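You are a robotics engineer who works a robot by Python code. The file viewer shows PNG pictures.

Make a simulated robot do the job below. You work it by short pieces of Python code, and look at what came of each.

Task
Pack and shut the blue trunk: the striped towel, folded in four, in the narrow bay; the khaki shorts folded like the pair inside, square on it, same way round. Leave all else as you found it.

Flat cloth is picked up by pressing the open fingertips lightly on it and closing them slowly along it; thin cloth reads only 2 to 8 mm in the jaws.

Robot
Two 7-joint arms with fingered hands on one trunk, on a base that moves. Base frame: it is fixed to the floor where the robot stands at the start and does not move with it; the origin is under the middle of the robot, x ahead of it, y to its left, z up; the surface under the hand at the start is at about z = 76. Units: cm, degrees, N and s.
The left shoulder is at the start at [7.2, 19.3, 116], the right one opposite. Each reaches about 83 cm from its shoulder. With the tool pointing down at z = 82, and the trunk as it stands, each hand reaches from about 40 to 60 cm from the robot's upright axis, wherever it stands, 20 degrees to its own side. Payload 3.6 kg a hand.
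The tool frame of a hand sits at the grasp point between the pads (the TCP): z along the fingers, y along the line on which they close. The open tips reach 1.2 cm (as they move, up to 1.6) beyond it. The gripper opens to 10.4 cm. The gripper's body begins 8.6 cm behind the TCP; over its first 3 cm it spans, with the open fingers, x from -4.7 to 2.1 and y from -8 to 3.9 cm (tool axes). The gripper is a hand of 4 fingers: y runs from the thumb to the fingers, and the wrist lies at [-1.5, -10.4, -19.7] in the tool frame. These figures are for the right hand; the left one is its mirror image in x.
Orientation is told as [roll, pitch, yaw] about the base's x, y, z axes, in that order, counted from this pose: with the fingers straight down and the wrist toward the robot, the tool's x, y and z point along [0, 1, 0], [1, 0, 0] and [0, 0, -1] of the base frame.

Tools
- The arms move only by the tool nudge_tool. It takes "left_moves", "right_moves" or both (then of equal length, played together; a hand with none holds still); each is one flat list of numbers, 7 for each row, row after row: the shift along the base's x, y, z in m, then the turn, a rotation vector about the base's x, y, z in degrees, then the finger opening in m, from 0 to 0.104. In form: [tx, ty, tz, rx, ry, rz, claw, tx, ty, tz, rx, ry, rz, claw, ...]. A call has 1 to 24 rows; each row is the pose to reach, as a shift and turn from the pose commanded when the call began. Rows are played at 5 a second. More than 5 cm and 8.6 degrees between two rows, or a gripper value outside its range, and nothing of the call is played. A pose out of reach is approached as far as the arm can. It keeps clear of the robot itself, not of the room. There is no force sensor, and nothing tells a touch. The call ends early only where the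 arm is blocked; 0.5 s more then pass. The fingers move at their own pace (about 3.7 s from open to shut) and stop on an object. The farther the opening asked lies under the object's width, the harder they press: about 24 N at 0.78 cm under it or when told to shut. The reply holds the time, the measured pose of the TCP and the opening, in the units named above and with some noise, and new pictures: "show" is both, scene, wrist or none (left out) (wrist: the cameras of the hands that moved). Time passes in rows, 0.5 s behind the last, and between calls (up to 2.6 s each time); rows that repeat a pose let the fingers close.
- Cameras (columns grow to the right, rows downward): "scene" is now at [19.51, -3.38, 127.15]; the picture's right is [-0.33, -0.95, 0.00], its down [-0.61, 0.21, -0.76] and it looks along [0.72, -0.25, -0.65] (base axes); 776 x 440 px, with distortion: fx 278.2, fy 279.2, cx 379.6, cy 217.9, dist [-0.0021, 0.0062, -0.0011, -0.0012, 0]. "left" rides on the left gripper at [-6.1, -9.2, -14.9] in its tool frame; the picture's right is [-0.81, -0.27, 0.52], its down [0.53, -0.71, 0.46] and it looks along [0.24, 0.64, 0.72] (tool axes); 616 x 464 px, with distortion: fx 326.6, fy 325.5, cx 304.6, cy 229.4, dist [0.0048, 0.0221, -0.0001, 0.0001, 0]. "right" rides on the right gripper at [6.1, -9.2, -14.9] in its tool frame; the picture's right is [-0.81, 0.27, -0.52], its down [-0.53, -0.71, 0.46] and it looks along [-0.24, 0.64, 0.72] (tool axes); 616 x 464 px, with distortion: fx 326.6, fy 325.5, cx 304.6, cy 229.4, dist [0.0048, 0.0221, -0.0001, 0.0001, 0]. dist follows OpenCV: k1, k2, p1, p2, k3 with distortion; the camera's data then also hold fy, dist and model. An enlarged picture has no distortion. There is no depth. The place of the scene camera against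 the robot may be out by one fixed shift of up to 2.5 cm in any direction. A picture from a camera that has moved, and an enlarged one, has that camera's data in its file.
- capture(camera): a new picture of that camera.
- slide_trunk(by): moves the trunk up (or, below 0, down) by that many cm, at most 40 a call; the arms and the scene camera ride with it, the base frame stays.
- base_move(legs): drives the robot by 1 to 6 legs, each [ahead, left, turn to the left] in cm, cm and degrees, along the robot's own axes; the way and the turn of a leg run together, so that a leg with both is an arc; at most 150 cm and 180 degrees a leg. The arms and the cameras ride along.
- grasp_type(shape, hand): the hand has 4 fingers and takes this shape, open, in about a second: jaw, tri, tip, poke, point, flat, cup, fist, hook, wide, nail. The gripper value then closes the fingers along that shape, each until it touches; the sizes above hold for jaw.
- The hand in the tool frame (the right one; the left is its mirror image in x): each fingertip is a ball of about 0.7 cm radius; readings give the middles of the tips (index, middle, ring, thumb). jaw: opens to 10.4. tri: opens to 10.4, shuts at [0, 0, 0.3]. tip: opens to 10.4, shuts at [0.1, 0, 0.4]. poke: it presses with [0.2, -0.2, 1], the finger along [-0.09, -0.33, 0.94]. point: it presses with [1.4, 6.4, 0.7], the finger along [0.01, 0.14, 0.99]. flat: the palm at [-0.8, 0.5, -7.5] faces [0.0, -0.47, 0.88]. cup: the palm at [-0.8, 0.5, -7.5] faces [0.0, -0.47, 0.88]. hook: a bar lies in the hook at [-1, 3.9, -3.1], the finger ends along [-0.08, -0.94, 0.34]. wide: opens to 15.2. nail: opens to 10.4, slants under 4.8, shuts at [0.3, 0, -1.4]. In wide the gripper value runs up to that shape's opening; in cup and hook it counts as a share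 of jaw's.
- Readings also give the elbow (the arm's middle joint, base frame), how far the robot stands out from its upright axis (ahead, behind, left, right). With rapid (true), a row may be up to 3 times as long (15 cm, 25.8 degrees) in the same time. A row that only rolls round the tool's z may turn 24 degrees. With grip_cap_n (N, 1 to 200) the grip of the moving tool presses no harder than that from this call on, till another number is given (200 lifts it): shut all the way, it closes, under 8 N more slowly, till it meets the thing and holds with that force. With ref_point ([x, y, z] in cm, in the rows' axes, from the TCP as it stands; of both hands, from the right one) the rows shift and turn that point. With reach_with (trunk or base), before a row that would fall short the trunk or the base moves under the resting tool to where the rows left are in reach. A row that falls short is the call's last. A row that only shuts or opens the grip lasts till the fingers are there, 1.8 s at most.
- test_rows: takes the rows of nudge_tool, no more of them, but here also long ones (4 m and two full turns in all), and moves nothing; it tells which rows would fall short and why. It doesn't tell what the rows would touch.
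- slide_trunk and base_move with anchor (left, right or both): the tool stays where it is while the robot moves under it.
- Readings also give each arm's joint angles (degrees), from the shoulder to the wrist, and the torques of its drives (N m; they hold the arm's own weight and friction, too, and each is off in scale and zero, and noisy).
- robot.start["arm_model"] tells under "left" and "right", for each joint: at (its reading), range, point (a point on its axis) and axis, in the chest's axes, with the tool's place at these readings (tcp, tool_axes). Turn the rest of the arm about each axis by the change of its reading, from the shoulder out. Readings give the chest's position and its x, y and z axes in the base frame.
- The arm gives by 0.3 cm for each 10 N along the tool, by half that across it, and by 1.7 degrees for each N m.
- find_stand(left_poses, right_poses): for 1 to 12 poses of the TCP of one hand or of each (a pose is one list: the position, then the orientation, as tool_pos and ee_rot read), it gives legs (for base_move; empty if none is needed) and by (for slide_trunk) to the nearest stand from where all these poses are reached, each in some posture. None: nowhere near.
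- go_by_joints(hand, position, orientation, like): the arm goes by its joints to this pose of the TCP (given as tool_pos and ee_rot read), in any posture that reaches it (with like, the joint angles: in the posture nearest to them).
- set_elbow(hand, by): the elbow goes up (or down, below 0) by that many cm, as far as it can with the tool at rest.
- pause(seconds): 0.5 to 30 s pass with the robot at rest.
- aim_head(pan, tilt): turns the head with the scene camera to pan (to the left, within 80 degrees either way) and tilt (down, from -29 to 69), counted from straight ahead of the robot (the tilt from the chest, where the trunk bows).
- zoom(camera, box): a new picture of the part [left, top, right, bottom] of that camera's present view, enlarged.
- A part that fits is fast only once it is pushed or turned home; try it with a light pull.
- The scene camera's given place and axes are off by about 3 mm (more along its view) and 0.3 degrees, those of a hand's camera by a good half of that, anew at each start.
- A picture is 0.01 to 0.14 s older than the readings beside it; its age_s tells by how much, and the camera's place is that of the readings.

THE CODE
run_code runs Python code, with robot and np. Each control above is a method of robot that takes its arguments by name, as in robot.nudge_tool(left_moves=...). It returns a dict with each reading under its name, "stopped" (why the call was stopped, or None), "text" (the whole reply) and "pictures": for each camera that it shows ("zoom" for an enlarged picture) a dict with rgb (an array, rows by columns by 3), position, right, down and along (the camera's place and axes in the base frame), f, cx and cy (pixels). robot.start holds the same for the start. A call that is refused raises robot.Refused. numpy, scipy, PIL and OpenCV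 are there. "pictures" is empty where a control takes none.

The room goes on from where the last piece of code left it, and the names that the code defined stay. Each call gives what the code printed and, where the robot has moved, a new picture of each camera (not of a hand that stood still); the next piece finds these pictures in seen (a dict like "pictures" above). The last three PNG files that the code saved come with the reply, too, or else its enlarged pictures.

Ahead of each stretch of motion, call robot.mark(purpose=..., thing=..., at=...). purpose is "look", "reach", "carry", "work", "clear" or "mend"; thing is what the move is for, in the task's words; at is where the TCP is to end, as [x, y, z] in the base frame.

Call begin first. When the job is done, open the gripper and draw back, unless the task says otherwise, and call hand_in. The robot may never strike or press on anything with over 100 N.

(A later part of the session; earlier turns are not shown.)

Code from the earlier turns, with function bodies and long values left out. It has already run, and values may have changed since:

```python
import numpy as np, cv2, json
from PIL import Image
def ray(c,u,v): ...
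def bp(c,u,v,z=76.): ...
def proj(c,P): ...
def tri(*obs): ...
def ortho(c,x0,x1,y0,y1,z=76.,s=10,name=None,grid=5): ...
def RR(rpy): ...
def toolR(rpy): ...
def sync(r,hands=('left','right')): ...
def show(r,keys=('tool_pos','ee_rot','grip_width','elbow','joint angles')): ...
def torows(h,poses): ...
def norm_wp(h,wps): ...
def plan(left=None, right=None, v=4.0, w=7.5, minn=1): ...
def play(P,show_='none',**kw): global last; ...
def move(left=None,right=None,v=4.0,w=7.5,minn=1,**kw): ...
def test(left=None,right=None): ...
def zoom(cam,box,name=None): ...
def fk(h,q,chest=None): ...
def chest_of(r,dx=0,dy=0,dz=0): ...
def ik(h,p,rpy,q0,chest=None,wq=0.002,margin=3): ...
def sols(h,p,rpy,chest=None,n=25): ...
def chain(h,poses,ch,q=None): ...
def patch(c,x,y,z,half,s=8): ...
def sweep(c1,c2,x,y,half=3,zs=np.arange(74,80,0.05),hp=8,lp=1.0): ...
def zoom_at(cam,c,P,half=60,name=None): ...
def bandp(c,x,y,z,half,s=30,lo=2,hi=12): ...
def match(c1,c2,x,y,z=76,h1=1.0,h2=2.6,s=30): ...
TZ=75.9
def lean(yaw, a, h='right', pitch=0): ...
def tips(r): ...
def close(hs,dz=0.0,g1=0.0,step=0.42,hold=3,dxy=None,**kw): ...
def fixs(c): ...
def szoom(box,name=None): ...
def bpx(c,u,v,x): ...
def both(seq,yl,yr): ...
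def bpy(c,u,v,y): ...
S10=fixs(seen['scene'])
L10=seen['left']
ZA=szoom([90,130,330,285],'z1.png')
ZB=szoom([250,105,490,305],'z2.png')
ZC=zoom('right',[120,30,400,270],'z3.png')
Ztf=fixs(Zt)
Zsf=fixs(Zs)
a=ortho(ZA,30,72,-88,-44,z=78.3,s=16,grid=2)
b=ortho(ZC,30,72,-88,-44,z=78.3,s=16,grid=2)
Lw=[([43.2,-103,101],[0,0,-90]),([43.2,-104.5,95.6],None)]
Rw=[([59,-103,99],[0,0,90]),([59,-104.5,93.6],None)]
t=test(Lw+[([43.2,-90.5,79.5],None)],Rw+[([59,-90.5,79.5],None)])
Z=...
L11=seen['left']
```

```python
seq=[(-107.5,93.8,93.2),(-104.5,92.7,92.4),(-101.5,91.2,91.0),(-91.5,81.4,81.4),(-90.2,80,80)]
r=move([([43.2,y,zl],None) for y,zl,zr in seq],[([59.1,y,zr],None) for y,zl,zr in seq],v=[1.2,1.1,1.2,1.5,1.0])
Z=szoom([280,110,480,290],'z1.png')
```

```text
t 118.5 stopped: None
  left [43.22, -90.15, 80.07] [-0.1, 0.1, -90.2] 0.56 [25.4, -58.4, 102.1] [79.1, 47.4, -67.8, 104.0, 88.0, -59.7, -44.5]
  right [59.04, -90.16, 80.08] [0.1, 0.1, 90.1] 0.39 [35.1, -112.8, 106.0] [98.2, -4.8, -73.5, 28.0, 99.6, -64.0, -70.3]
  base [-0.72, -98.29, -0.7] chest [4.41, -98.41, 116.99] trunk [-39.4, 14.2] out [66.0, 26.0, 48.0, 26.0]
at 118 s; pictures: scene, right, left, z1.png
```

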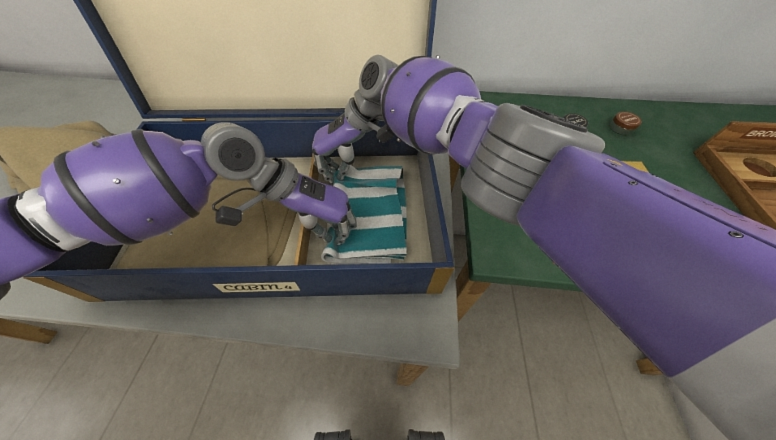

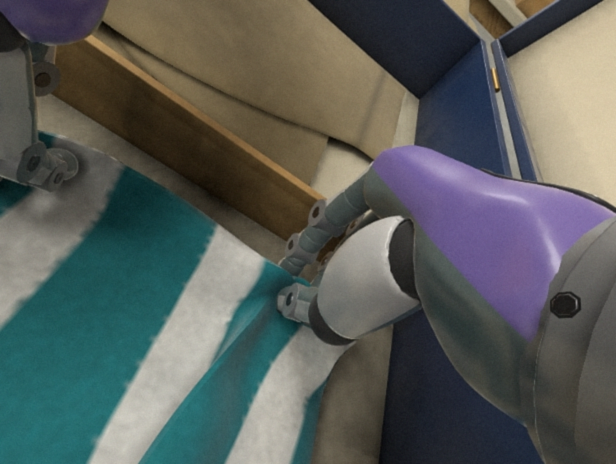

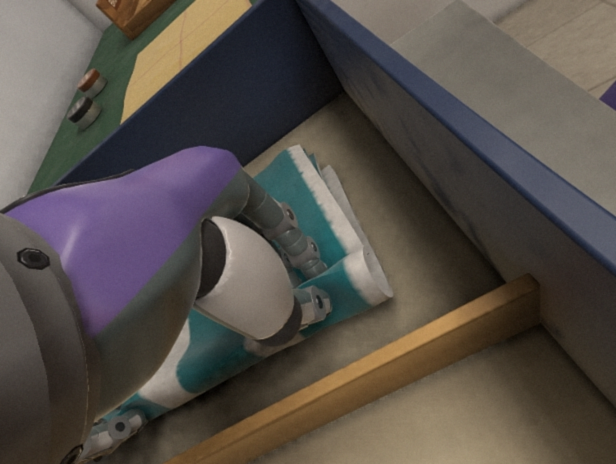

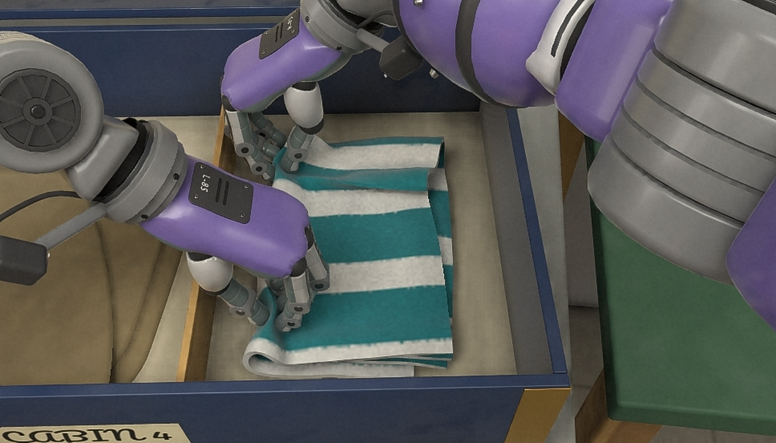

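```python
A=zoom('left',[260,130,420,310],'z1.png'); B=szoom([315,225,425,275],'z2.png'); C=szoom([335,155,425,215],'z3.png')
print([bp(Z,u,v,z).round(1) for u,v,z in [(453,352,78),(447,366,77.3),(413,374,77),(243,358,78.5),(443,137,78.3),(447,170,77.3)]])
```

```text
[array([  40.8, -104.3,   78. ]), array([  40. , -103.9,   77.3]), array([  39.5, -101.3,   77. ]), array([ 40.3, -88.5,  78.5]), array([  63.5, -105. ,   78.3]), array([  60.2, -105.2,   77.3])]
at 118 s; pictures: z1.png, z2.png, z3.png
```

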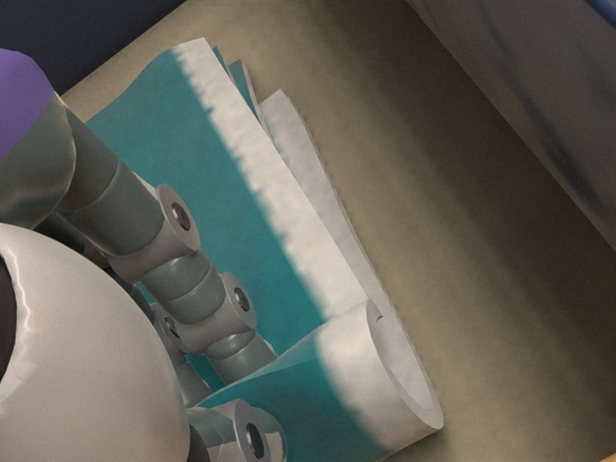

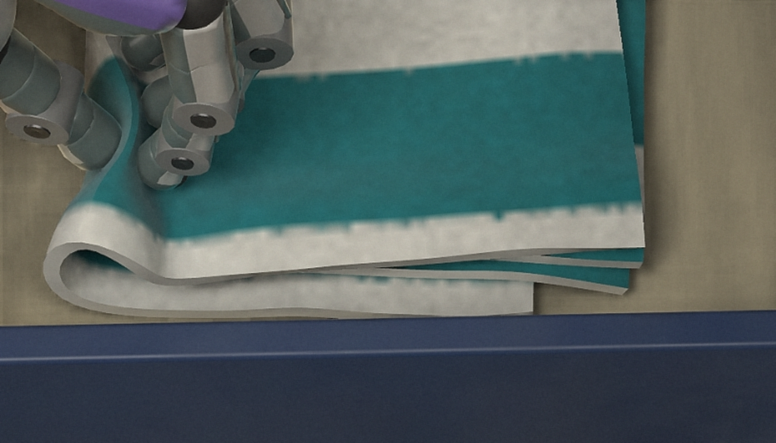

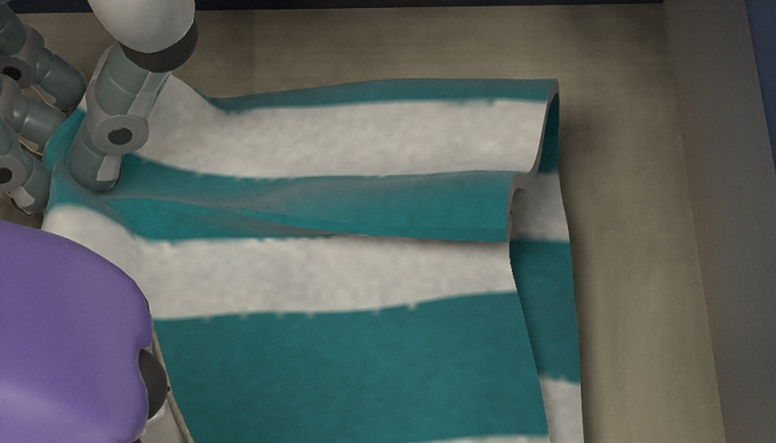

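```python
robot.mark(purpose='clear',thing='striped towel',at=[57,-92,100])
r=move([([43.2,-89.8,80.1],None,2.4),([43.2,-89.8,85],None,2.6),([43,-84,99],[0,0,-55],4.5)],
       [([59.1,-89.8,80.1],None,2.4),([59.1,-89.8,85],None,2.6),([48,-106,99],[0,0,50],4.5)],v=[0.07,1.5,4])
Z=szoom([280,110,480,290],'z1.png')
```

```text
t 123.4 stopped: None
  left [42.98, -83.9, 98.97] [0.0, 0.0, -54.8] 4.51 [21.5, -52.1, 111.2] [93.8, 65.2, -55.6, 126.8, 85.7, -68.4, 4.7]
  right [47.96, -105.98, 99.0] [-0.1, 0.1, 49.8] 4.37 [28.0, -139.8, 116.0] [117.6, 49.3, -83.8, 116.1, 80.7, -59.9, 18.4]
  base [-0.73, -98.29, -0.7] chest [4.39, -98.37, 117.09] trunk [-39.4, 14.2] out [56.0, 26.0, 54.0, 48.0]
at 123 s; pictures: scene, right, left, z1.png
```

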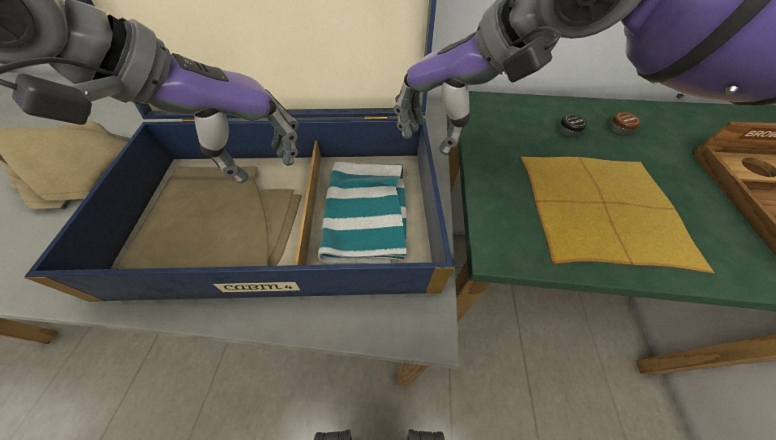

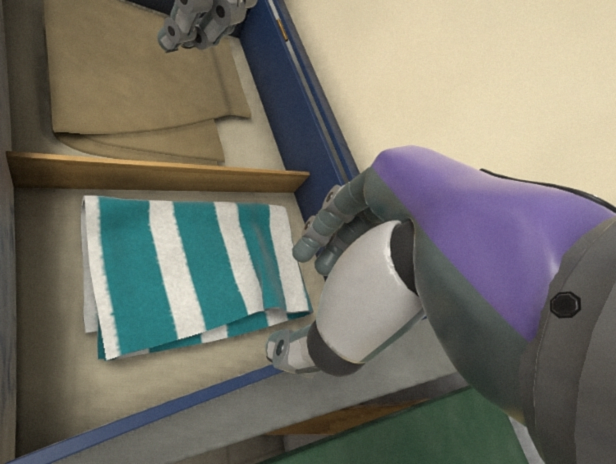

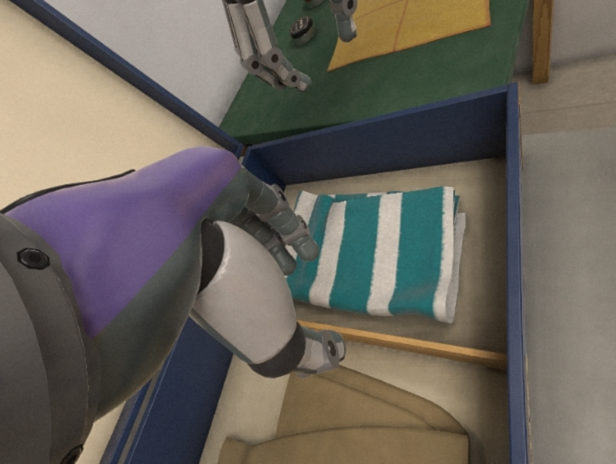

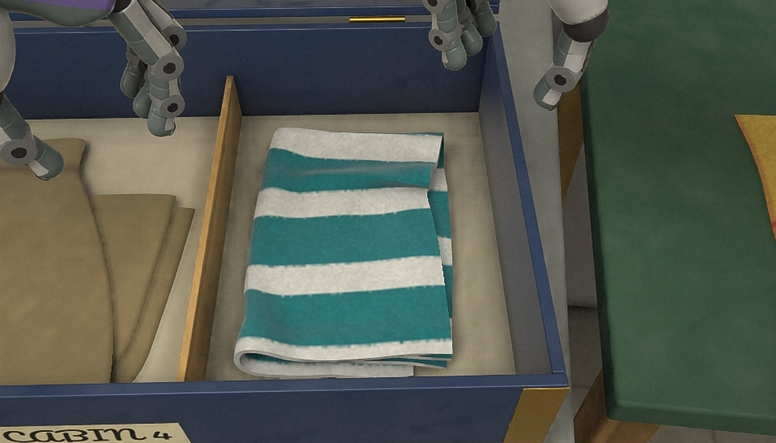

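```python
R12=seen['right'];L12=seen['left']
A=zoom('right',[70,180,330,375],'z1.png'); B=zoom('right',[20,0,270,188],'z2.png')
a=ortho(R12,32,72,-112,-82,z=78.2,s=16,grid=2);b=ortho(Z,32,72,-112,-82,z=78.2,s=16,grid=2)
Image.fromarray(np.hstack([a,b])).save('o1.png')
for x in (42,50,57,59,61,63):
    print(x,[sweep(A,Z,x,y,half=1.5,zs=np.arange(76.5,83,.1)) for y in (-91,-96,-101)])
```

```text
42 [(80.0, 0.87), (79.4, 0.99), (79.5, 1.0)]
50 [(78.6, 0.91), (79.0, 0.99), (79.4, 1.0)]
57 [(79.5, 0.97), (79.3, 0.99), (79.4, 0.98)]
59 [(79.6, 0.88), (79.3, 0.97), (79.6, 0.97)]
61 [(79.4, 0.97), (79.1, 0.99), (80.4, 0.98)]
63 [(79.9, 0.97), (80.5, 0.82), (80.4, 0.93)]
at 123 s; pictures: z1.png, z2.png, o1.png
```

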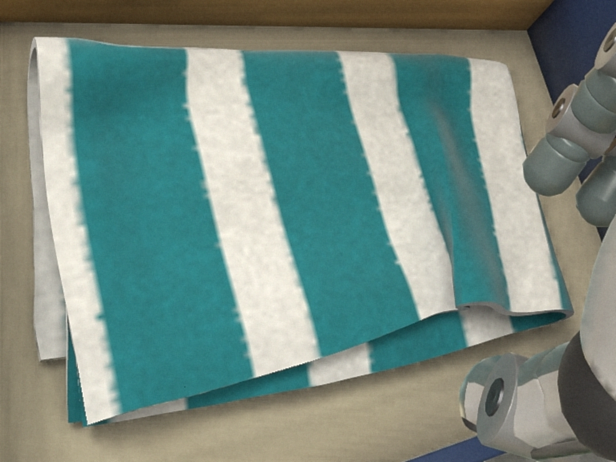

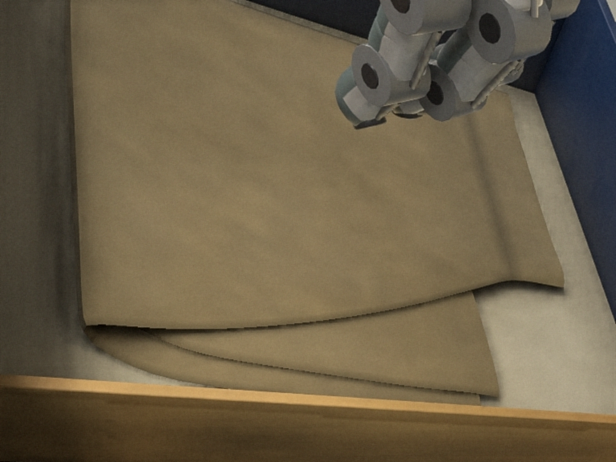

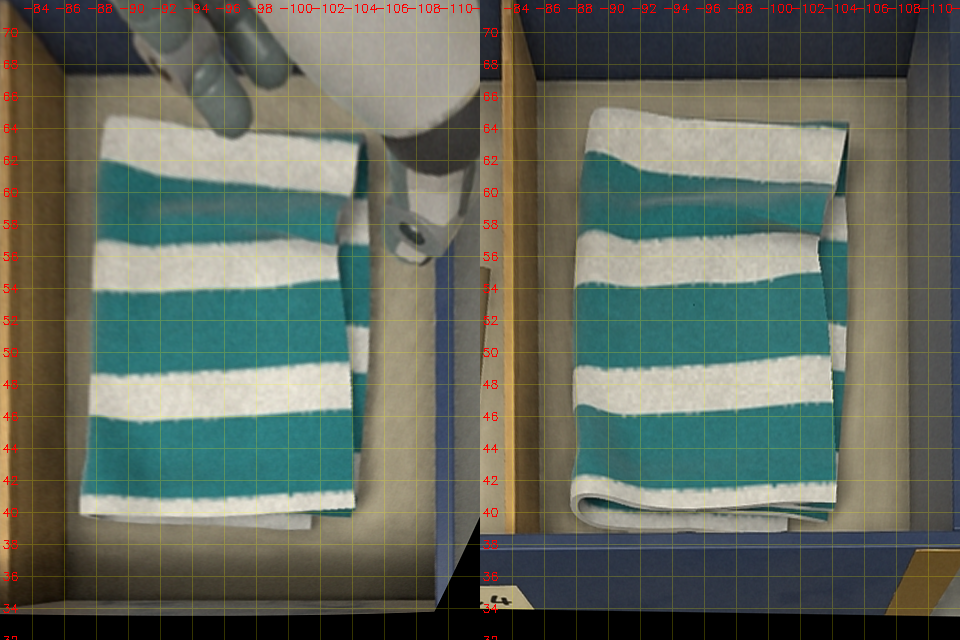

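```python
robot.mark(purpose='reach',thing='khaki shorts',at=[55,-24,99])
last=robot.base_move(legs=[[2,45,0],[8,28,0.7]]); sync(last); show(last)
```

```text
t 130.6 stopped: None
  left [53.85, -10.51, 98.97] [0.0, 0.1, -54.3] 4.51 [32.1, 21.1, 111.2] [93.8, 65.1, -55.7, 126.8, 85.7, -68.5, 4.6]
  right [59.14, -32.43, 99.0] [-0.1, 0.2, 50.7] 4.37 [39.6, -66.5, 116.1] [117.7, 49.2, -83.8, 115.8, 81.0, -60.0, 18.1]
  base [10.29, -25.36, -0.3] chest [15.44, -25.37, 117.09] trunk [-39.5, 14.1] out [56.0, 26.0, 54.0, 48.0]
at 131 s; pictures: scene, right, left
```

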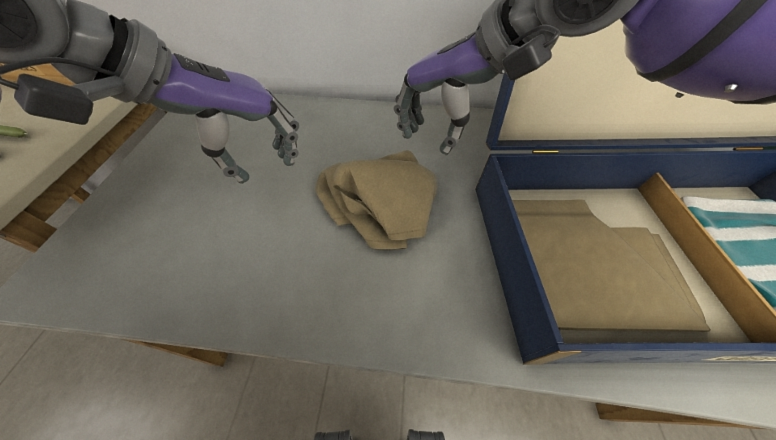

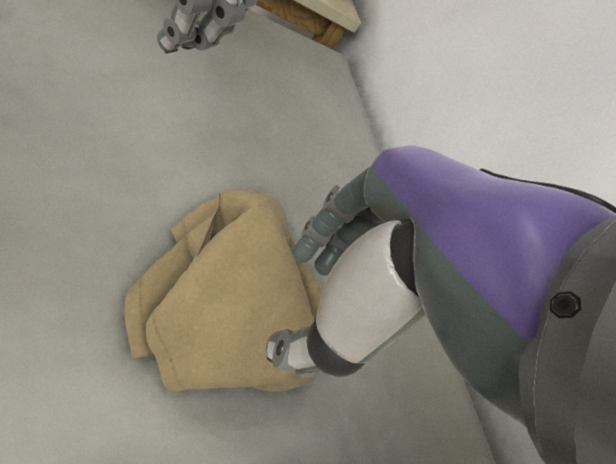

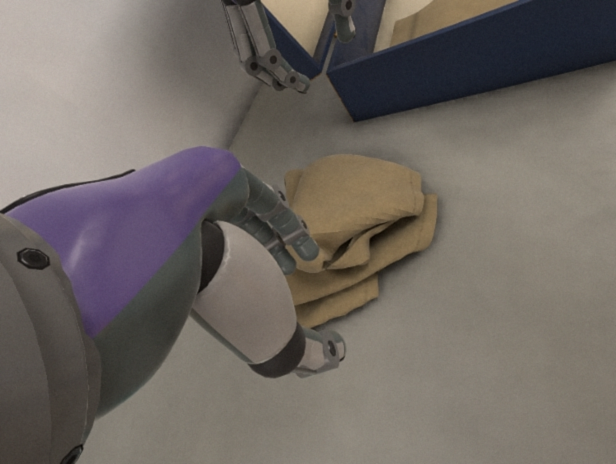

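```python
S13=fixs(seen['scene']);L13=seen['left'];R13=seen['right']
HS=szoom([300,145,450,255],'z1.png'); HL=zoom('left',[260,145,460,335],'z2.png'); HR=zoom('right',[110,180,340,400],'z3.png')
```

```text
at 131 s; pictures: z1.png, z2.png, z3.png
```

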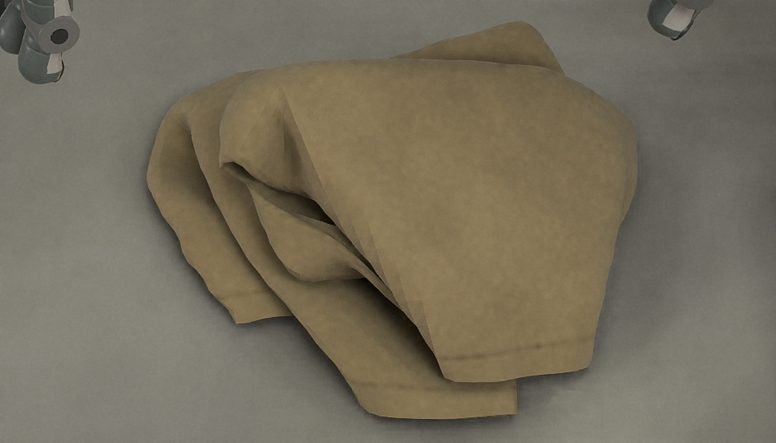

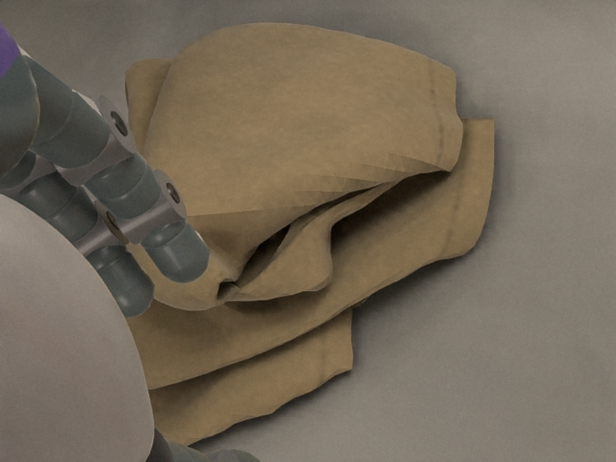

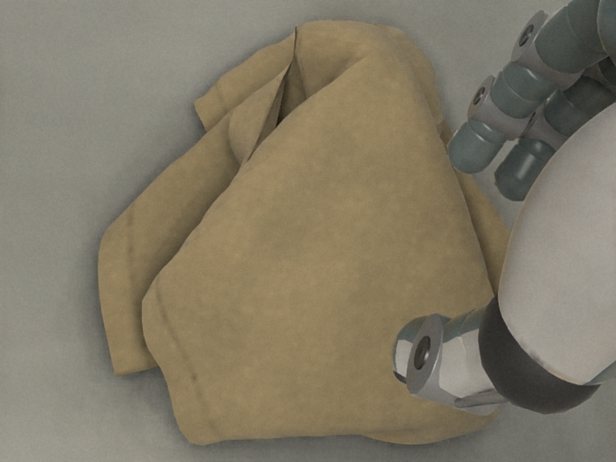

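```python
def enh(c,name,g=0.7):
    a=c['rgb'].astype(np.float32)/255; a=np.clip(a*1.35,0,1)**g
    a=a+0.8*(a-cv2.GaussianBlur(a,(0,0),4)); Image.fromarray((np.clip(a,0,1)*255).astype(np.uint8)).save(name)
A=szoom([315,165,405,235]);enh(A,'z1.png')
B=zoom('left',[300,205,420,295]);enh(B,'z2.png')
C=zoom('right',[160,185,280,275]);enh(C,'z3.png')
```

```text
at 131 s; pictures: z1.png, z2.png, z3.png
```

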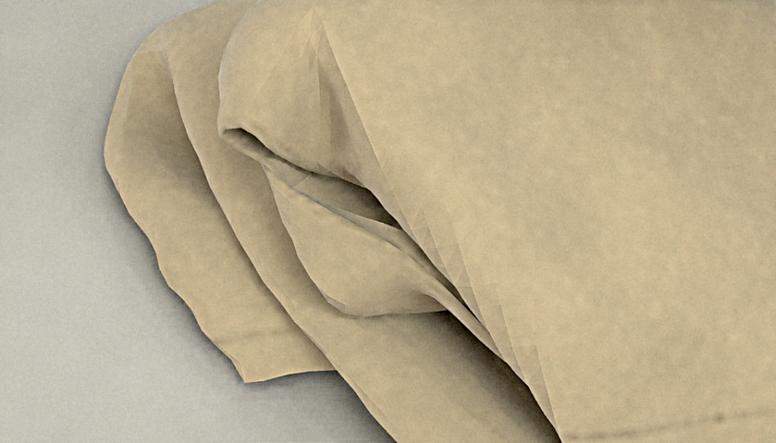

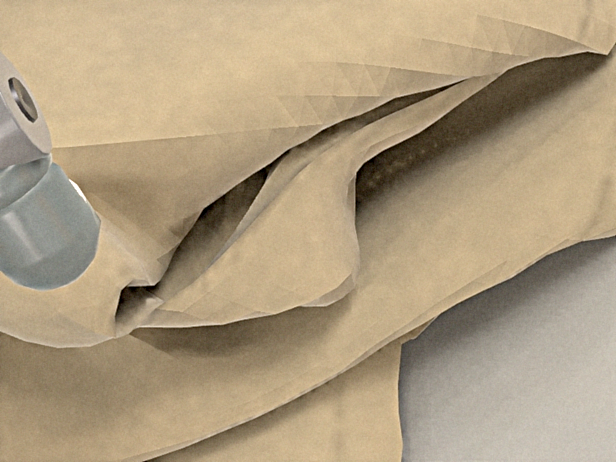

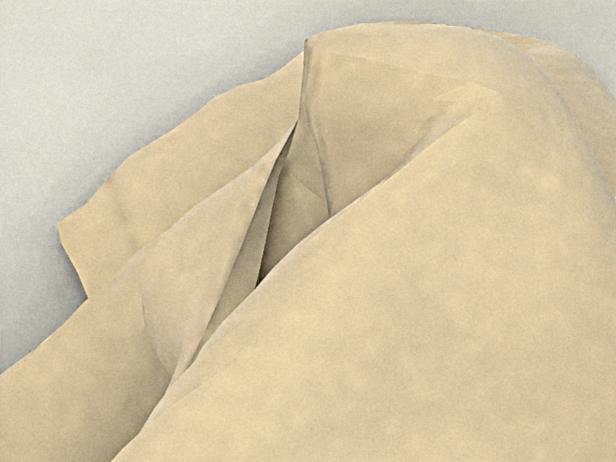

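```python
print('A outer',tri((HS,237,323),(HL,352,369),(HR,194,102)))
print('A hem under',tri((HS,293,316),(HL,352,310),(HR,205,130)))
print('A inner',tri((HS,517,413),(HL,494,121),(HR,114,374)))
print('A pleat',tri((HS,372,414),(HL,465,254),(HR,100,245)))
print('B left',tri((HS,445,378),(HL,449,171),(HR,143,300)))
print('B right',tri((HS,588,368),(HL,455,70),(HR,190,443)))
print('crotch',tri((HS,220,163),(HL,217,300),(HR,296,26)))
print('B stitch right',tri((HS,585,338),(HL,432,66),(HR,213,435)),'left',tri((HS,445,357),(HL,437,158),(HR,158,288)))
a=ortho(HL,48,86,-42,-8,z=76.3,s=18,grid=2);b=ortho(HR,48,86,-42,-8,z=78,s=18,grid=2)
Image.fromarray(np.hstack([a,b])).save('o1.png')
```

```text
A outer (array([ 59.41, -16.98,  76.25]), [0.11, 0.08, 0.03])
A hem under (array([ 59.24, -19.71,  77.57]), [0.41, 0.13, 0.29])
A inner (array([ 53.68, -31.06,  76.75]), [0.19, 0.13, 0.09])
A pleat (array([ 54.46, -24.11,  75.07]), [0.26, 0.39, 0.62])
B left (array([ 55.41, -27.82,  77.14]), [0.21, 0.13, 0.32])
B right (array([ 56.37, -34.9 ,  76.43]), [0.18, 0.22, 0.04])
crotch (array([ 62.63, -17.08,  85.  ]), [0.09, 0.07, 0.03])
B stitch right (array([ 57.39, -34.78,  77.34]), [0.34, 0.24, 0.19]) left (array([ 55.72, -27.76,  78.62]), [0.18, 0.05, 0.2])
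at 131 s; pictures: o1.png
```

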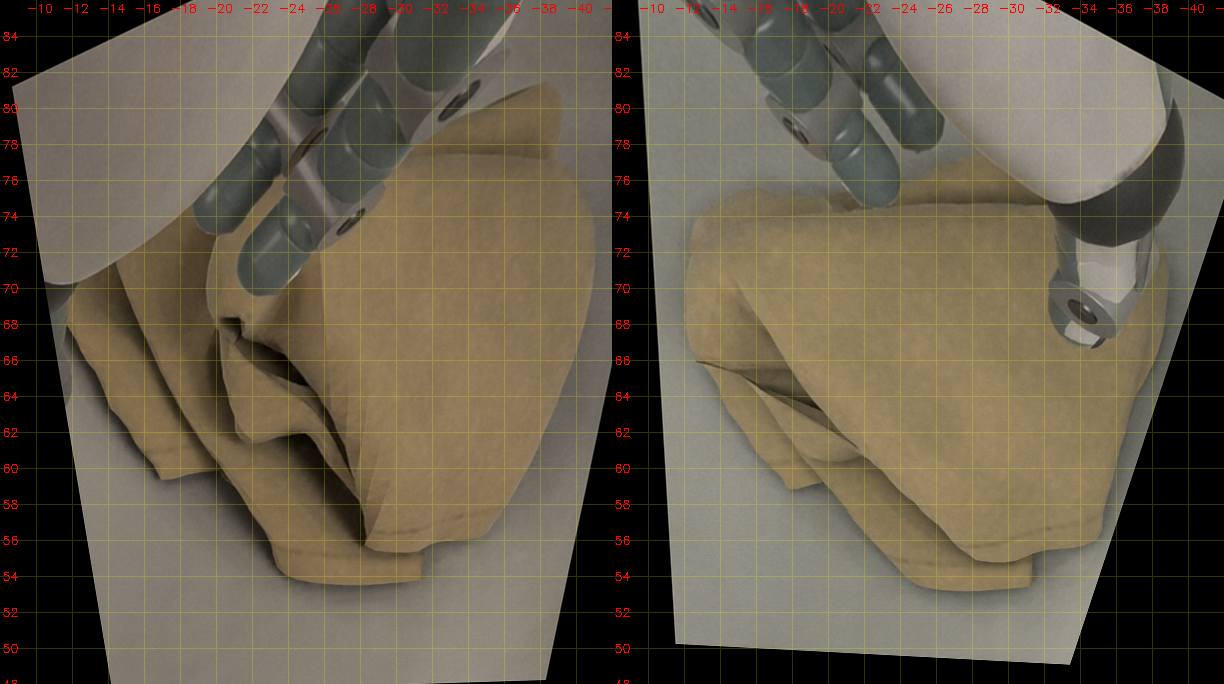

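```python
def heightmap(cams,x0,x1,y0,y1,zs,s=10,win=1.8,lo=1.0,hi=6):
    xs=np.arange(x1,x0,-1/s); ys=np.arange(y1,y0,-1/s); Y,X=np.meshgrid(ys,xs)
    G=[np.log(cv2.GaussianBlur(c['rgb'].astype(np.float32).mean(2),(0,0),1.0)+5) for c in cams]
    k=int(win*s)|1; best=np.full(X.shape,-9.);bz=np.zeros(X.shape)
    for z in zs:
        P=np.stack([X.ravel(),Y.ravel(),np.full(X.size,z)],1); I=[];M=[]
        for c,g in zip(cams,G):
            uv=proj(c,P).astype(np.float32);u=uv[:,0].reshape(X.shape);v=uv[:,1].reshape(X.shape)
            a=cv2.remap(g,u,v,cv2.INTER_LINEAR,borderMode=cv2.BORDER_REPLICATE)
            a=cv2.GaussianBlur(a,(0,0),lo)-cv2.GaussianBlur(a,(0,0),hi); I.append(np.tanh(a/0.02))
            M.append((u>3)&(v>3)&(u<g.shape[1]-3)&(v<g.shape[0]-3))
        b=lambda a:cv2.blur(a,(k,k)); sc=[]
        for i in range(len(I)):
            for j in range(i):
                n=(b(I[i]*I[j])-b(I[i])*b(I[j]))/np.sqrt((b(I[i]**2)-b(I[i])**2)*(b(I[j]**2)-b(I[j])**2)+1e-6)
                sc.append(np.where(M[i]&M[j],np.clip(n,0,1),0))
        sc=np.mean(np.array(sc)**2,0); m=sc>best; best[m]=sc[m]; bz[m]=z
    return xs,ys,bz,best
def printmap(H,step=2,thr=0.2):
    xs,ys,bz,best=H; s=int(round(1/abs(xs[1]-xs[0])))*step
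    print('     '+' '.join('%4d'%round(y) for y in ys[::s]))
    for i in range(0,len(xs),s): print('%4d '%round(xs[i])+' '.join(('%4.1f'%(bz[i,j]-TZ) if best[i,j]>thr else '   .') for j in range(0,len(ys),s)))
H=heightmap([HS,HL,HR],50,82,-42,-8,np.arange(75.5,88,0.2)); printmap(H)
```

```text
-8  -10  -12  -14  -16  -18  -20  -22  -24  -26  -28  -30  -32  -34  -36  -38  -40
  82    .    .    .  0.0  1.0  2.2    .    .    .  4.4    .    .    .    .    .    .    .
  80    .    .    .    .    .    .    .    .    .  3.4 10.0    .    .    .    .    .    .
  78    .    . -0.2  1.2    .    .    .    .    .    .    .  4.8    .  4.8    .    .    .
  76    .    .  0.8  1.6  2.2    .    .    .    .    .    .    .    .    .    .    .    .
  74    .    .  2.6    .  1.2    .    .  6.2    .  5.4    .    .  6.6  7.4    .    .    .
  72    .    .    .    .  4.2  8.2 -0.4    .    .    .    .  7.8  7.4  9.8  7.2    .  0.4
  70    .    .    .    .    .    .    .    .    .  9.6  9.2  8.8  5.2    .    .    .  0.4
  68    .    .  1.2  0.4  0.0    .    .  9.8    . 10.2  9.2  8.6  8.4  6.8    .  3.0    .
  66    . -0.4  0.8  2.0  2.4 -0.4    .    . 10.6  9.2  8.6  7.8  9.2    .  4.4  0.8    .
  64    .    .  1.0  0.8  2.2    .  0.0 10.0  9.2  8.6  7.8  7.2  6.4  5.4  3.8  3.4    .
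  62    .    .  0.2  0.8  0.8  2.4  7.0  7.0  8.8  8.2  7.2  6.8  6.0  4.8  3.4    . -0.2
  60    .    .  3.0  0.6  0.6  0.8  4.6  4.6  6.6  7.8  6.8  6.0    .  4.0  3.0    .    .
  58    .    .    .  2.6  0.0  0.4  1.8  1.8 -0.2  4.6  6.0  4.4  3.8  6.6  2.4    .    .
  56    .    .    .  4.2  0.0  0.0  0.2  1.4  1.6  2.8  3.2  3.2  1.4  1.0  0.8    .    .
  54    .    .    .  0.2    .  9.8  0.0  0.6  0.6  1.4  1.4  1.4  0.8  0.0    .    .    .
  52    .    .    .    .    .    .  4.4 -0.2  0.0  1.8  1.8  1.6  1.6    .    .    .    .
at 131 s; pictures: none, as the robot has not moved
```

```python
robot.mark(purpose='reach',thing='khaki shorts',at=[57.9,-33.3,77.2])
r=move(left=[([52,0,97],[0,0,-30],4.5),([52,0,97],None,4.5)],right=[([56.5,-33.3,85],[0,-4,-5],5.0),([57.7,-33.3,77.3],None,5.0)],v=[3,1.3]);tips(r)
```

```text
t 133.8 stopped: None
  left [51.98, 0.03, 97.06] [0.0, -0.2, -30.0] 4.51 [21.4, 25.0, 115.6] [85.1, 87.9, -54.5, 133.2, 79.5, -56.5, 18.4]
  right [57.77, -33.23, 77.64] [0.0, -4.5, -4.9] 4.93 [40.3, -61.3, 103.3] [90.8, 37.2, -97.7, 116.9, 16.5, -81.2, 96.3]
  base [10.29, -25.34, -0.3] chest [15.38, -25.33, 117.08] trunk [-39.5, 14.1] out [54.0, 26.0, 57.0, 42.0]
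left [[-0.57, 2.99, 0.34], [1.09, 2.94, 0.31], [2.72, 2.98, 0.01], [0.02, -3.06, 0.29]] [6.36, 5.43, 6.04, -0.74, -0.21, 0.75, -0.03]
right [[0.59, 3.14, 0.4], [-1.08, 3.2, 0.41], [-2.66, 3.18, 0.1], [0.05, -3.31, 0.38]] [8.55, 0.78, 3.25, 0.91, 0.31, 0.26, 0.09]
at 134 s; pictures: scene, right, left
```

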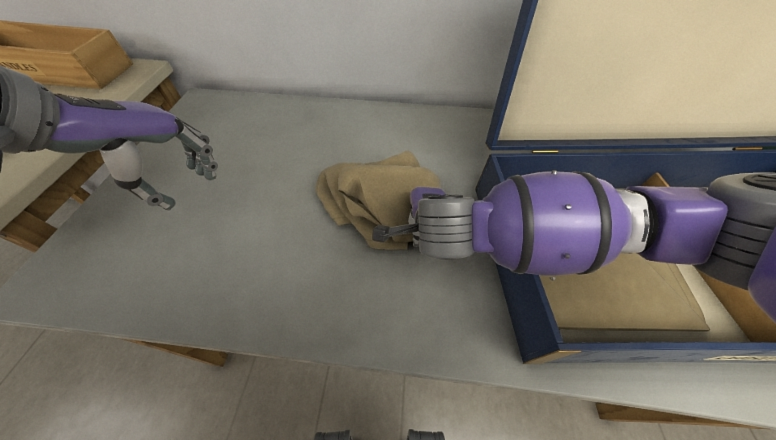

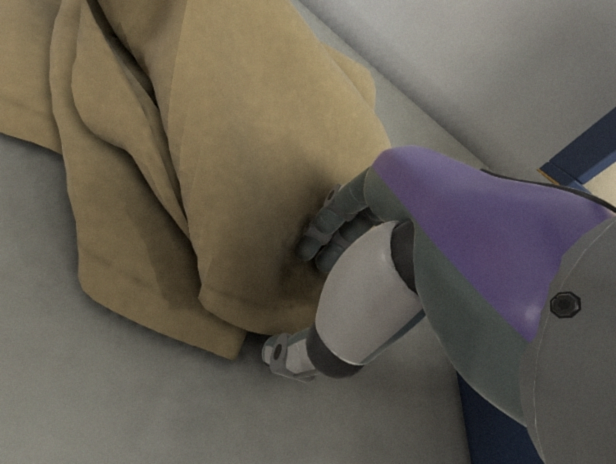

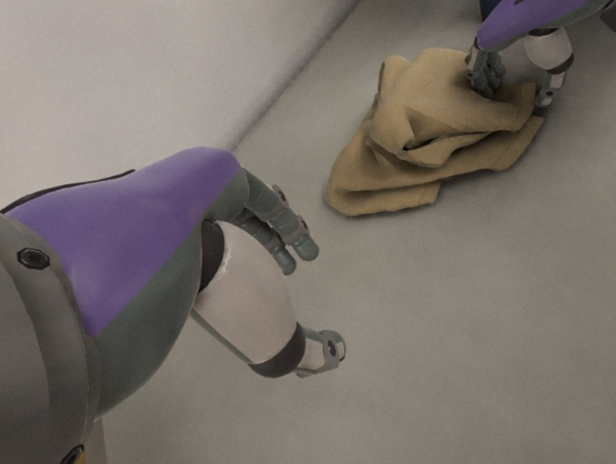

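```python
r=close(['right'],dz=0.5,hold=3)
robot.mark(purpose='work',thing='khaki shorts',at=[58,-28,95])
r=move(right=[([57.7,-32,85],None),([57,-28,95],[0,-10,0])],v=[1.5,2.5])
```

```text
t 139.1 stopped: None
  left [52.04, 0.05, 97.02] [0.0, -0.2, -30.0] 4.51 [21.4, 25.0, 115.6] [85.1, 87.9, -54.5, 133.2, 79.5, -56.5, 18.4]
  right [57.75, -33.22, 77.86] [-0.1, -4.1, -4.8] 0.76 [40.4, -61.3, 103.5] [91.1, 37.3, -97.4, 117.2, 17.4, -81.4, 95.9]
  base [10.29, -25.34, -0.3] chest [15.46, -25.31, 117.06] trunk [-39.5, 14.1] out [53.0, 26.0, 57.0, 42.0]
left [[-0.57, 2.99, 0.34], [1.09, 2.94, 0.31], [2.72, 2.98, 0.01], [0.02, -3.06, 0.29]] [6.71, 4.94, 6.27, -0.44, -0.18, 0.62, 0.01]
right [[0.37, 1.35, 0.41], [-1.25, 0.94, 0.23], [-2.71, 0.51, -0.01], [-0.11, -0.04, -0.13]] [10.84, 1.08, 5.09, 1.35, -0.22, -0.12, 0.13]
t 141.5 stopped: None
  left [52.03, 0.04, 97.02] [0.0, -0.2, -30.0] 4.51 [21.4, 25.0, 115.6] [85.1, 87.9, -54.4, 133.2, 79.6, -56.5, 18.4]
  right [57.01, -27.98, 95.05] [0.2, -10.0, -0.2] 0.0 [44.7, -58.4, 110.8] [107.4, 31.1, -86.3, 130.7, 34.1, -99.4, 92.7]
  base [10.29, -25.34, -0.3] chest [15.46, -25.32, 117.04] trunk [-39.5, 14.1] out [51.0, 26.0, 57.0, 39.0]
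at 142 s; pictures: scene, right
```

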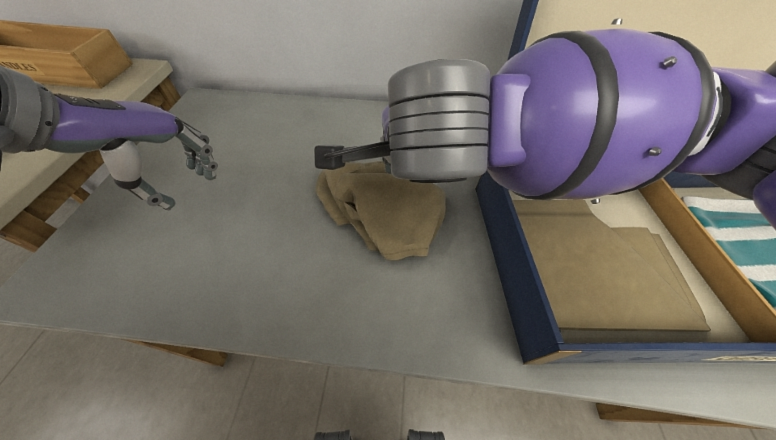

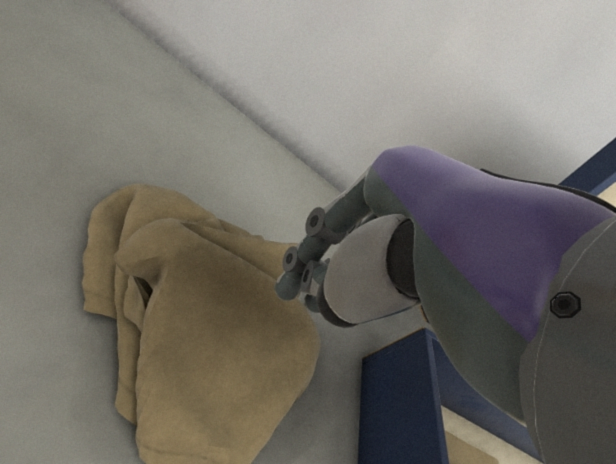

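```python
tips(last)
L14=robot.capture(camera='left')['pictures']['left'];R14=seen['right']
HS=szoom([305,160,455,275],'z1.png'); HL=zoom('left',[310,30,590,240],'z2.png'); HR=zoom('right',[60,170,350,464],'z3.png')
H=heightmap([HS,HL,HR],46,80,-42,-8,np.arange(75.5,88,0.2)); printmap(H,thr=0.15)
```

```text
left [[-0.57, 2.99, 0.34], [1.09, 2.94, 0.31], [2.72, 2.98, 0.01], [0.02, -3.06, 0.29]] [7.16, 5.54, 6.05, -0.61, -0.18, 0.75, 0.02]
right [[0.99, -0.1, 0.01], [-1.14, 0.24, 0.09], [-2.72, 0.38, 0.05], [-0.04, 1.43, -0.65]] [12.63, -0.17, 6.03, -0.23, -0.53, 0.11, 0.13]
       -8  -10  -12  -14  -16  -18  -20  -22  -24  -26  -28  -30  -32  -34  -36  -38  -40
  80    .    .    . -0.4 -0.4    . -0.4    .    .  3.0    .    .  6.6  5.8  2.4  1.8  4.8
  78    .    . -0.4  0.6  1.2  1.4  0.2  0.4  0.6  1.6  2.4  3.0    .    .    .  7.2  1.2
  76    .    .  0.8  1.2  0.4  1.0  2.0  2.4  2.4  2.8  4.2  5.2    .  1.6    .    .    .
  74    .  0.4  0.0  3.2  2.6  3.0  3.8  4.4  4.6  5.0  5.6  1.0  1.0  3.6    .  3.0  0.4
  72    .  0.2  0.8  3.6  4.4  5.0  5.6  6.4  6.4  6.4  1.8  6.4    .  6.4    .  6.0    .
  70 -0.2  0.2  0.6  2.2    .  7.0  6.0  7.8  8.2  5.8  4.0  3.0  8.2  1.8  0.6  0.6  0.2
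  68 -0.2  0.4  0.6  2.4  5.6 10.2  8.8  8.8  8.8  8.0  7.0  9.6  3.8    .  3.0  8.4  2.8
  66  2.6 -0.2  0.6  2.2  2.2  4.0  2.2  9.2 10.0  9.2  7.6  0.2    .  5.2 10.6 10.0  2.2
  64  7.6    .  0.6  0.6  2.2  8.8 10.6 10.6 10.6 10.6  7.6  7.4  7.4  4.4  4.2  3.8  2.6
  62  6.6  1.8  1.4  0.4  0.6  1.8 10.6 12.0 12.0  7.8  7.0  4.8  5.4  4.0  3.4  2.6  2.2
  60    .    .    . -0.2  0.2  1.0  5.4  5.6  7.0  6.4  4.4  4.4  4.4  3.8  3.4  2.8  2.2
  58    .    .    .  2.4 -0.2 -0.2  0.6  2.8  5.0  4.0  3.4  3.0  3.6  3.4  3.0  2.8  1.4
  56    .    .    . 10.8  2.6 -0.2 -0.2  0.6  4.8  4.2  3.2  2.8  3.0  3.4  2.8 11.2  1.2
  54    .    .    .    . -0.2  2.2 -0.2  0.0  1.4  3.4  3.8  3.0  3.8  2.4  2.6 -0.4    .
  52    .    .    .    .    .  1.0  3.0 -0.4 -0.2  0.4  2.2  1.2  9.8    .  2.4    .    .
  50    .    .    .    .    .    . -0.4  0.4  0.6 -0.4  1.4    .  2.4    .    .    .    .
  48    .    .    .    .    .    .    .  7.8    .    .    .    .    .    .    .    .    .
at 142 s; pictures: z1.png, z2.png, z3.png
```

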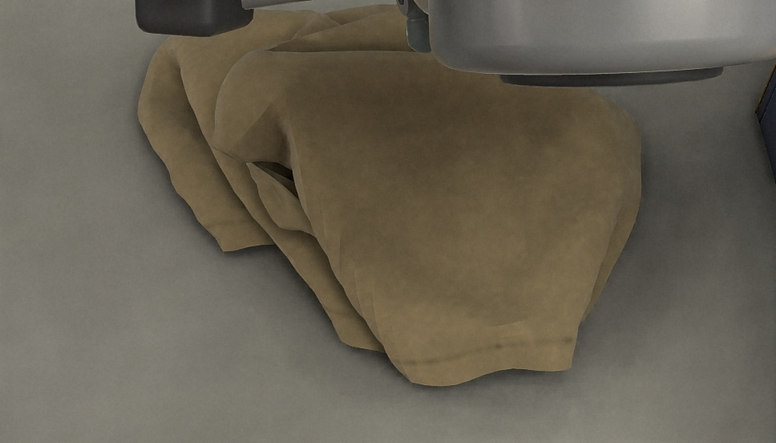

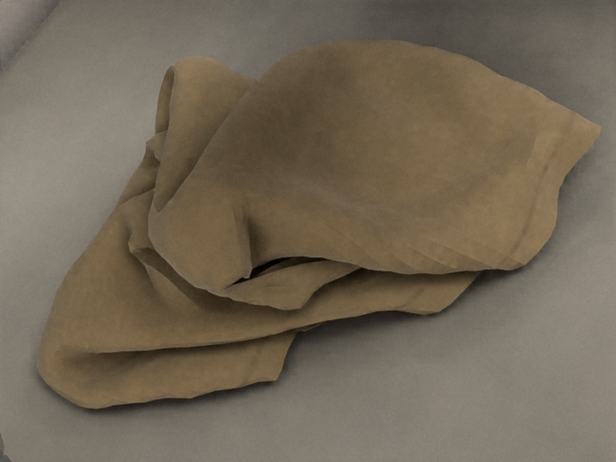

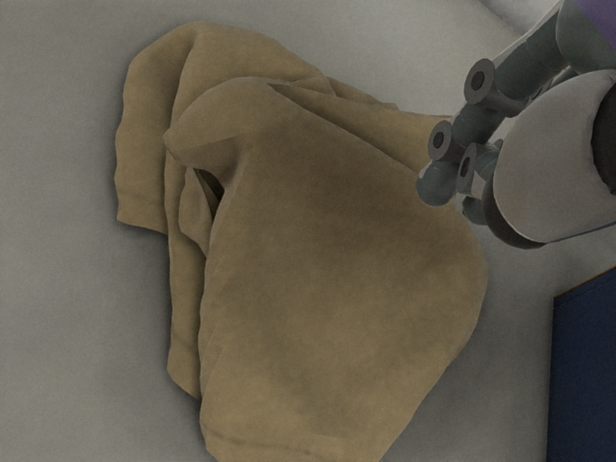

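```python
print('B right',tri((HS,572,370),(HL,601,128)),'B left',tri((HS,412,383),(HL,522,266)))
robot.mark(purpose='mend',thing='khaki shorts',at=[55.8,-32,77.6])
P=plan(right=[([56,-31.5,86],[0,-4,-3],6.0),([55.8,-32,77.6],[0,-3,-3],6.0)],v=[1.2,1.2])
for p in P['right']: p[2]=6.0
r=play(P,grip_cap_n=9);show(r);tips(r)
L14=robot.capture(camera='left')['pictures']['left']
HL=zoom('left',[440,30,600,150],'z2.png')
```

```text
B right (array([ 51.56, -34.86,  77.24]), [0.15, 0.15]) B left (array([ 51.66, -27.04,  75.93]), [0.05, 0.05])
t 145.6 stopped: None
  left [52.0, 0.05, 97.03] [0.0, -0.2, -30.0] 4.51 [21.4, 25.0, 115.6] [85.1, 87.9, -54.5, 133.2, 79.5, -56.5, 18.4]
  right [55.9, -31.91, 77.95] [0.1, -3.5, -3.1] 5.88 [40.4, -60.9, 103.0] [90.2, 36.3, -97.7, 119.7, 16.7, -83.5, 96.1]
  base [10.29, -25.34, -0.3] chest [15.42, -25.31, 117.07] trunk [-39.5, 14.1] out [52.0, 26.0, 57.0, 42.0]
left [[-0.57, 2.99, 0.34], [1.09, 2.94, 0.31], [2.72, 2.98, 0.01], [0.02, -3.06, 0.29]] [6.48, 4.95, 6.29, -0.68, -0.18, 0.72, -0.01]
right [[0.57, 3.8, 0.47], [-1.05, 3.69, 0.4], [-2.86, 3.84, -0.08], [-0.01, -3.82, 0.31]] [8.29, 1.89, 2.78, 1.03, 0.32, -0.05, 0.15]
at 146 s; pictures: scene, right, z2.png
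```

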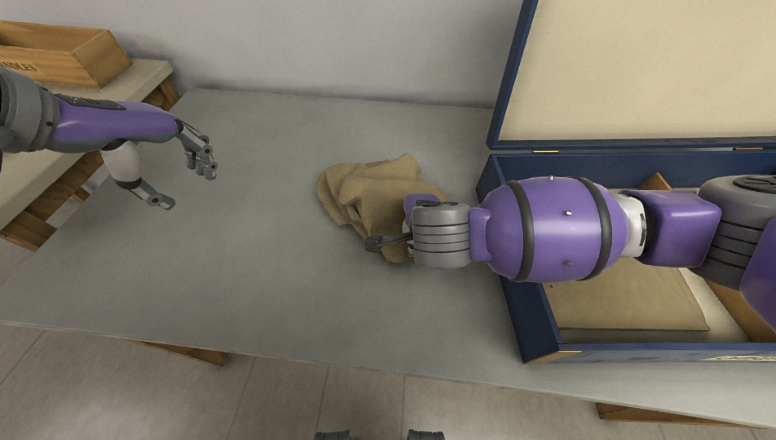

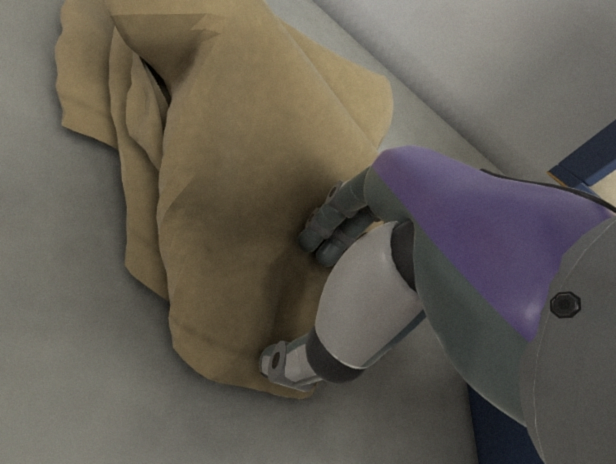

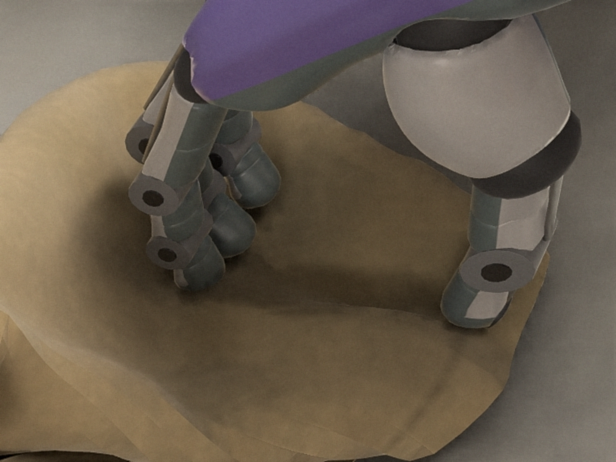

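```python
r=close(['right'],dz=0.05,hold=4,grip_cap_n=9)
r=move(right=[([56,-31,85],None)],v=1.3);tips(r)
HL=zoom('left',[400,0,616,162],'z2.png')
```

```text
t 150.1 stopped: None
  left [52.02, 0.04, 97.03] [0.0, -0.2, -30.0] 4.51 [21.4, 25.0, 115.6] [85.1, 87.9, -54.5, 133.2, 79.5, -56.5, 18.4]
  right [55.92, -31.97, 77.88] [0.0, -3.2, -3.2] 1.57 [40.4, -60.9, 103.0] [90.2, 36.3, -97.6, 119.6, 17.0, -83.4, 96.0]
  base [10.29, -25.34, -0.3] chest [15.45, -25.32, 117.06] trunk [-39.5, 14.1] out [51.0, 26.0, 57.0, 42.0]
left [[-0.57, 2.99, 0.34], [1.09, 2.94, 0.31], [2.72, 2.98, 0.01], [0.02, -3.06, 0.29]] [6.69, 5.2, 6.17, -0.49, -0.14, 0.7, 0.0]
right [[0.54, 1.33, 0.22], [-1.06, 1.39, 0.3], [-2.79, 1.14, 0.0], [0.1, -0.56, 0.14]] [9.16, 1.16, 4.08, 1.45, 0.17, 0.1, 0.1]
t 151.8 stopped: None
  left [52.04, 0.05, 97.0] [0.0, -0.2, -30.0] 4.51 [21.4, 25.0, 115.6] [84.9, 87.9, -54.6, 133.2, 79.4, -56.4, 18.4]
  right [55.98, -30.92, 85.03] [0.0, -3.0, -3.1] 1.15 [42.2, -60.6, 106.4] [97.6, 35.7, -93.0, 126.0, 27.4, -91.0, 94.4]
  base [10.29, -25.34, -0.3] chest [15.45, -25.31, 117.16] trunk [-39.5, 14.1] out [51.0, 26.0, 57.0, 41.0]
left [[-0.57, 2.99, 0.34], [1.09, 2.94, 0.31], [2.72, 2.98, 0.01], [0.02, -3.06, 0.29]] [6.81, 4.86, 6.49, -0.66, -0.11, 0.67, 0.01]
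right [[0.56, 1.32, 0.18], [-1.04, 1.26, 0.26], [-2.83, 1.02, 0.04], [0.1, -0.56, 0.14]] [12.03, 0.48, 6.66, 1.11, -0.54, -0.03, 0.18]
at 152 s; pictures: scene, right, z2.png
```

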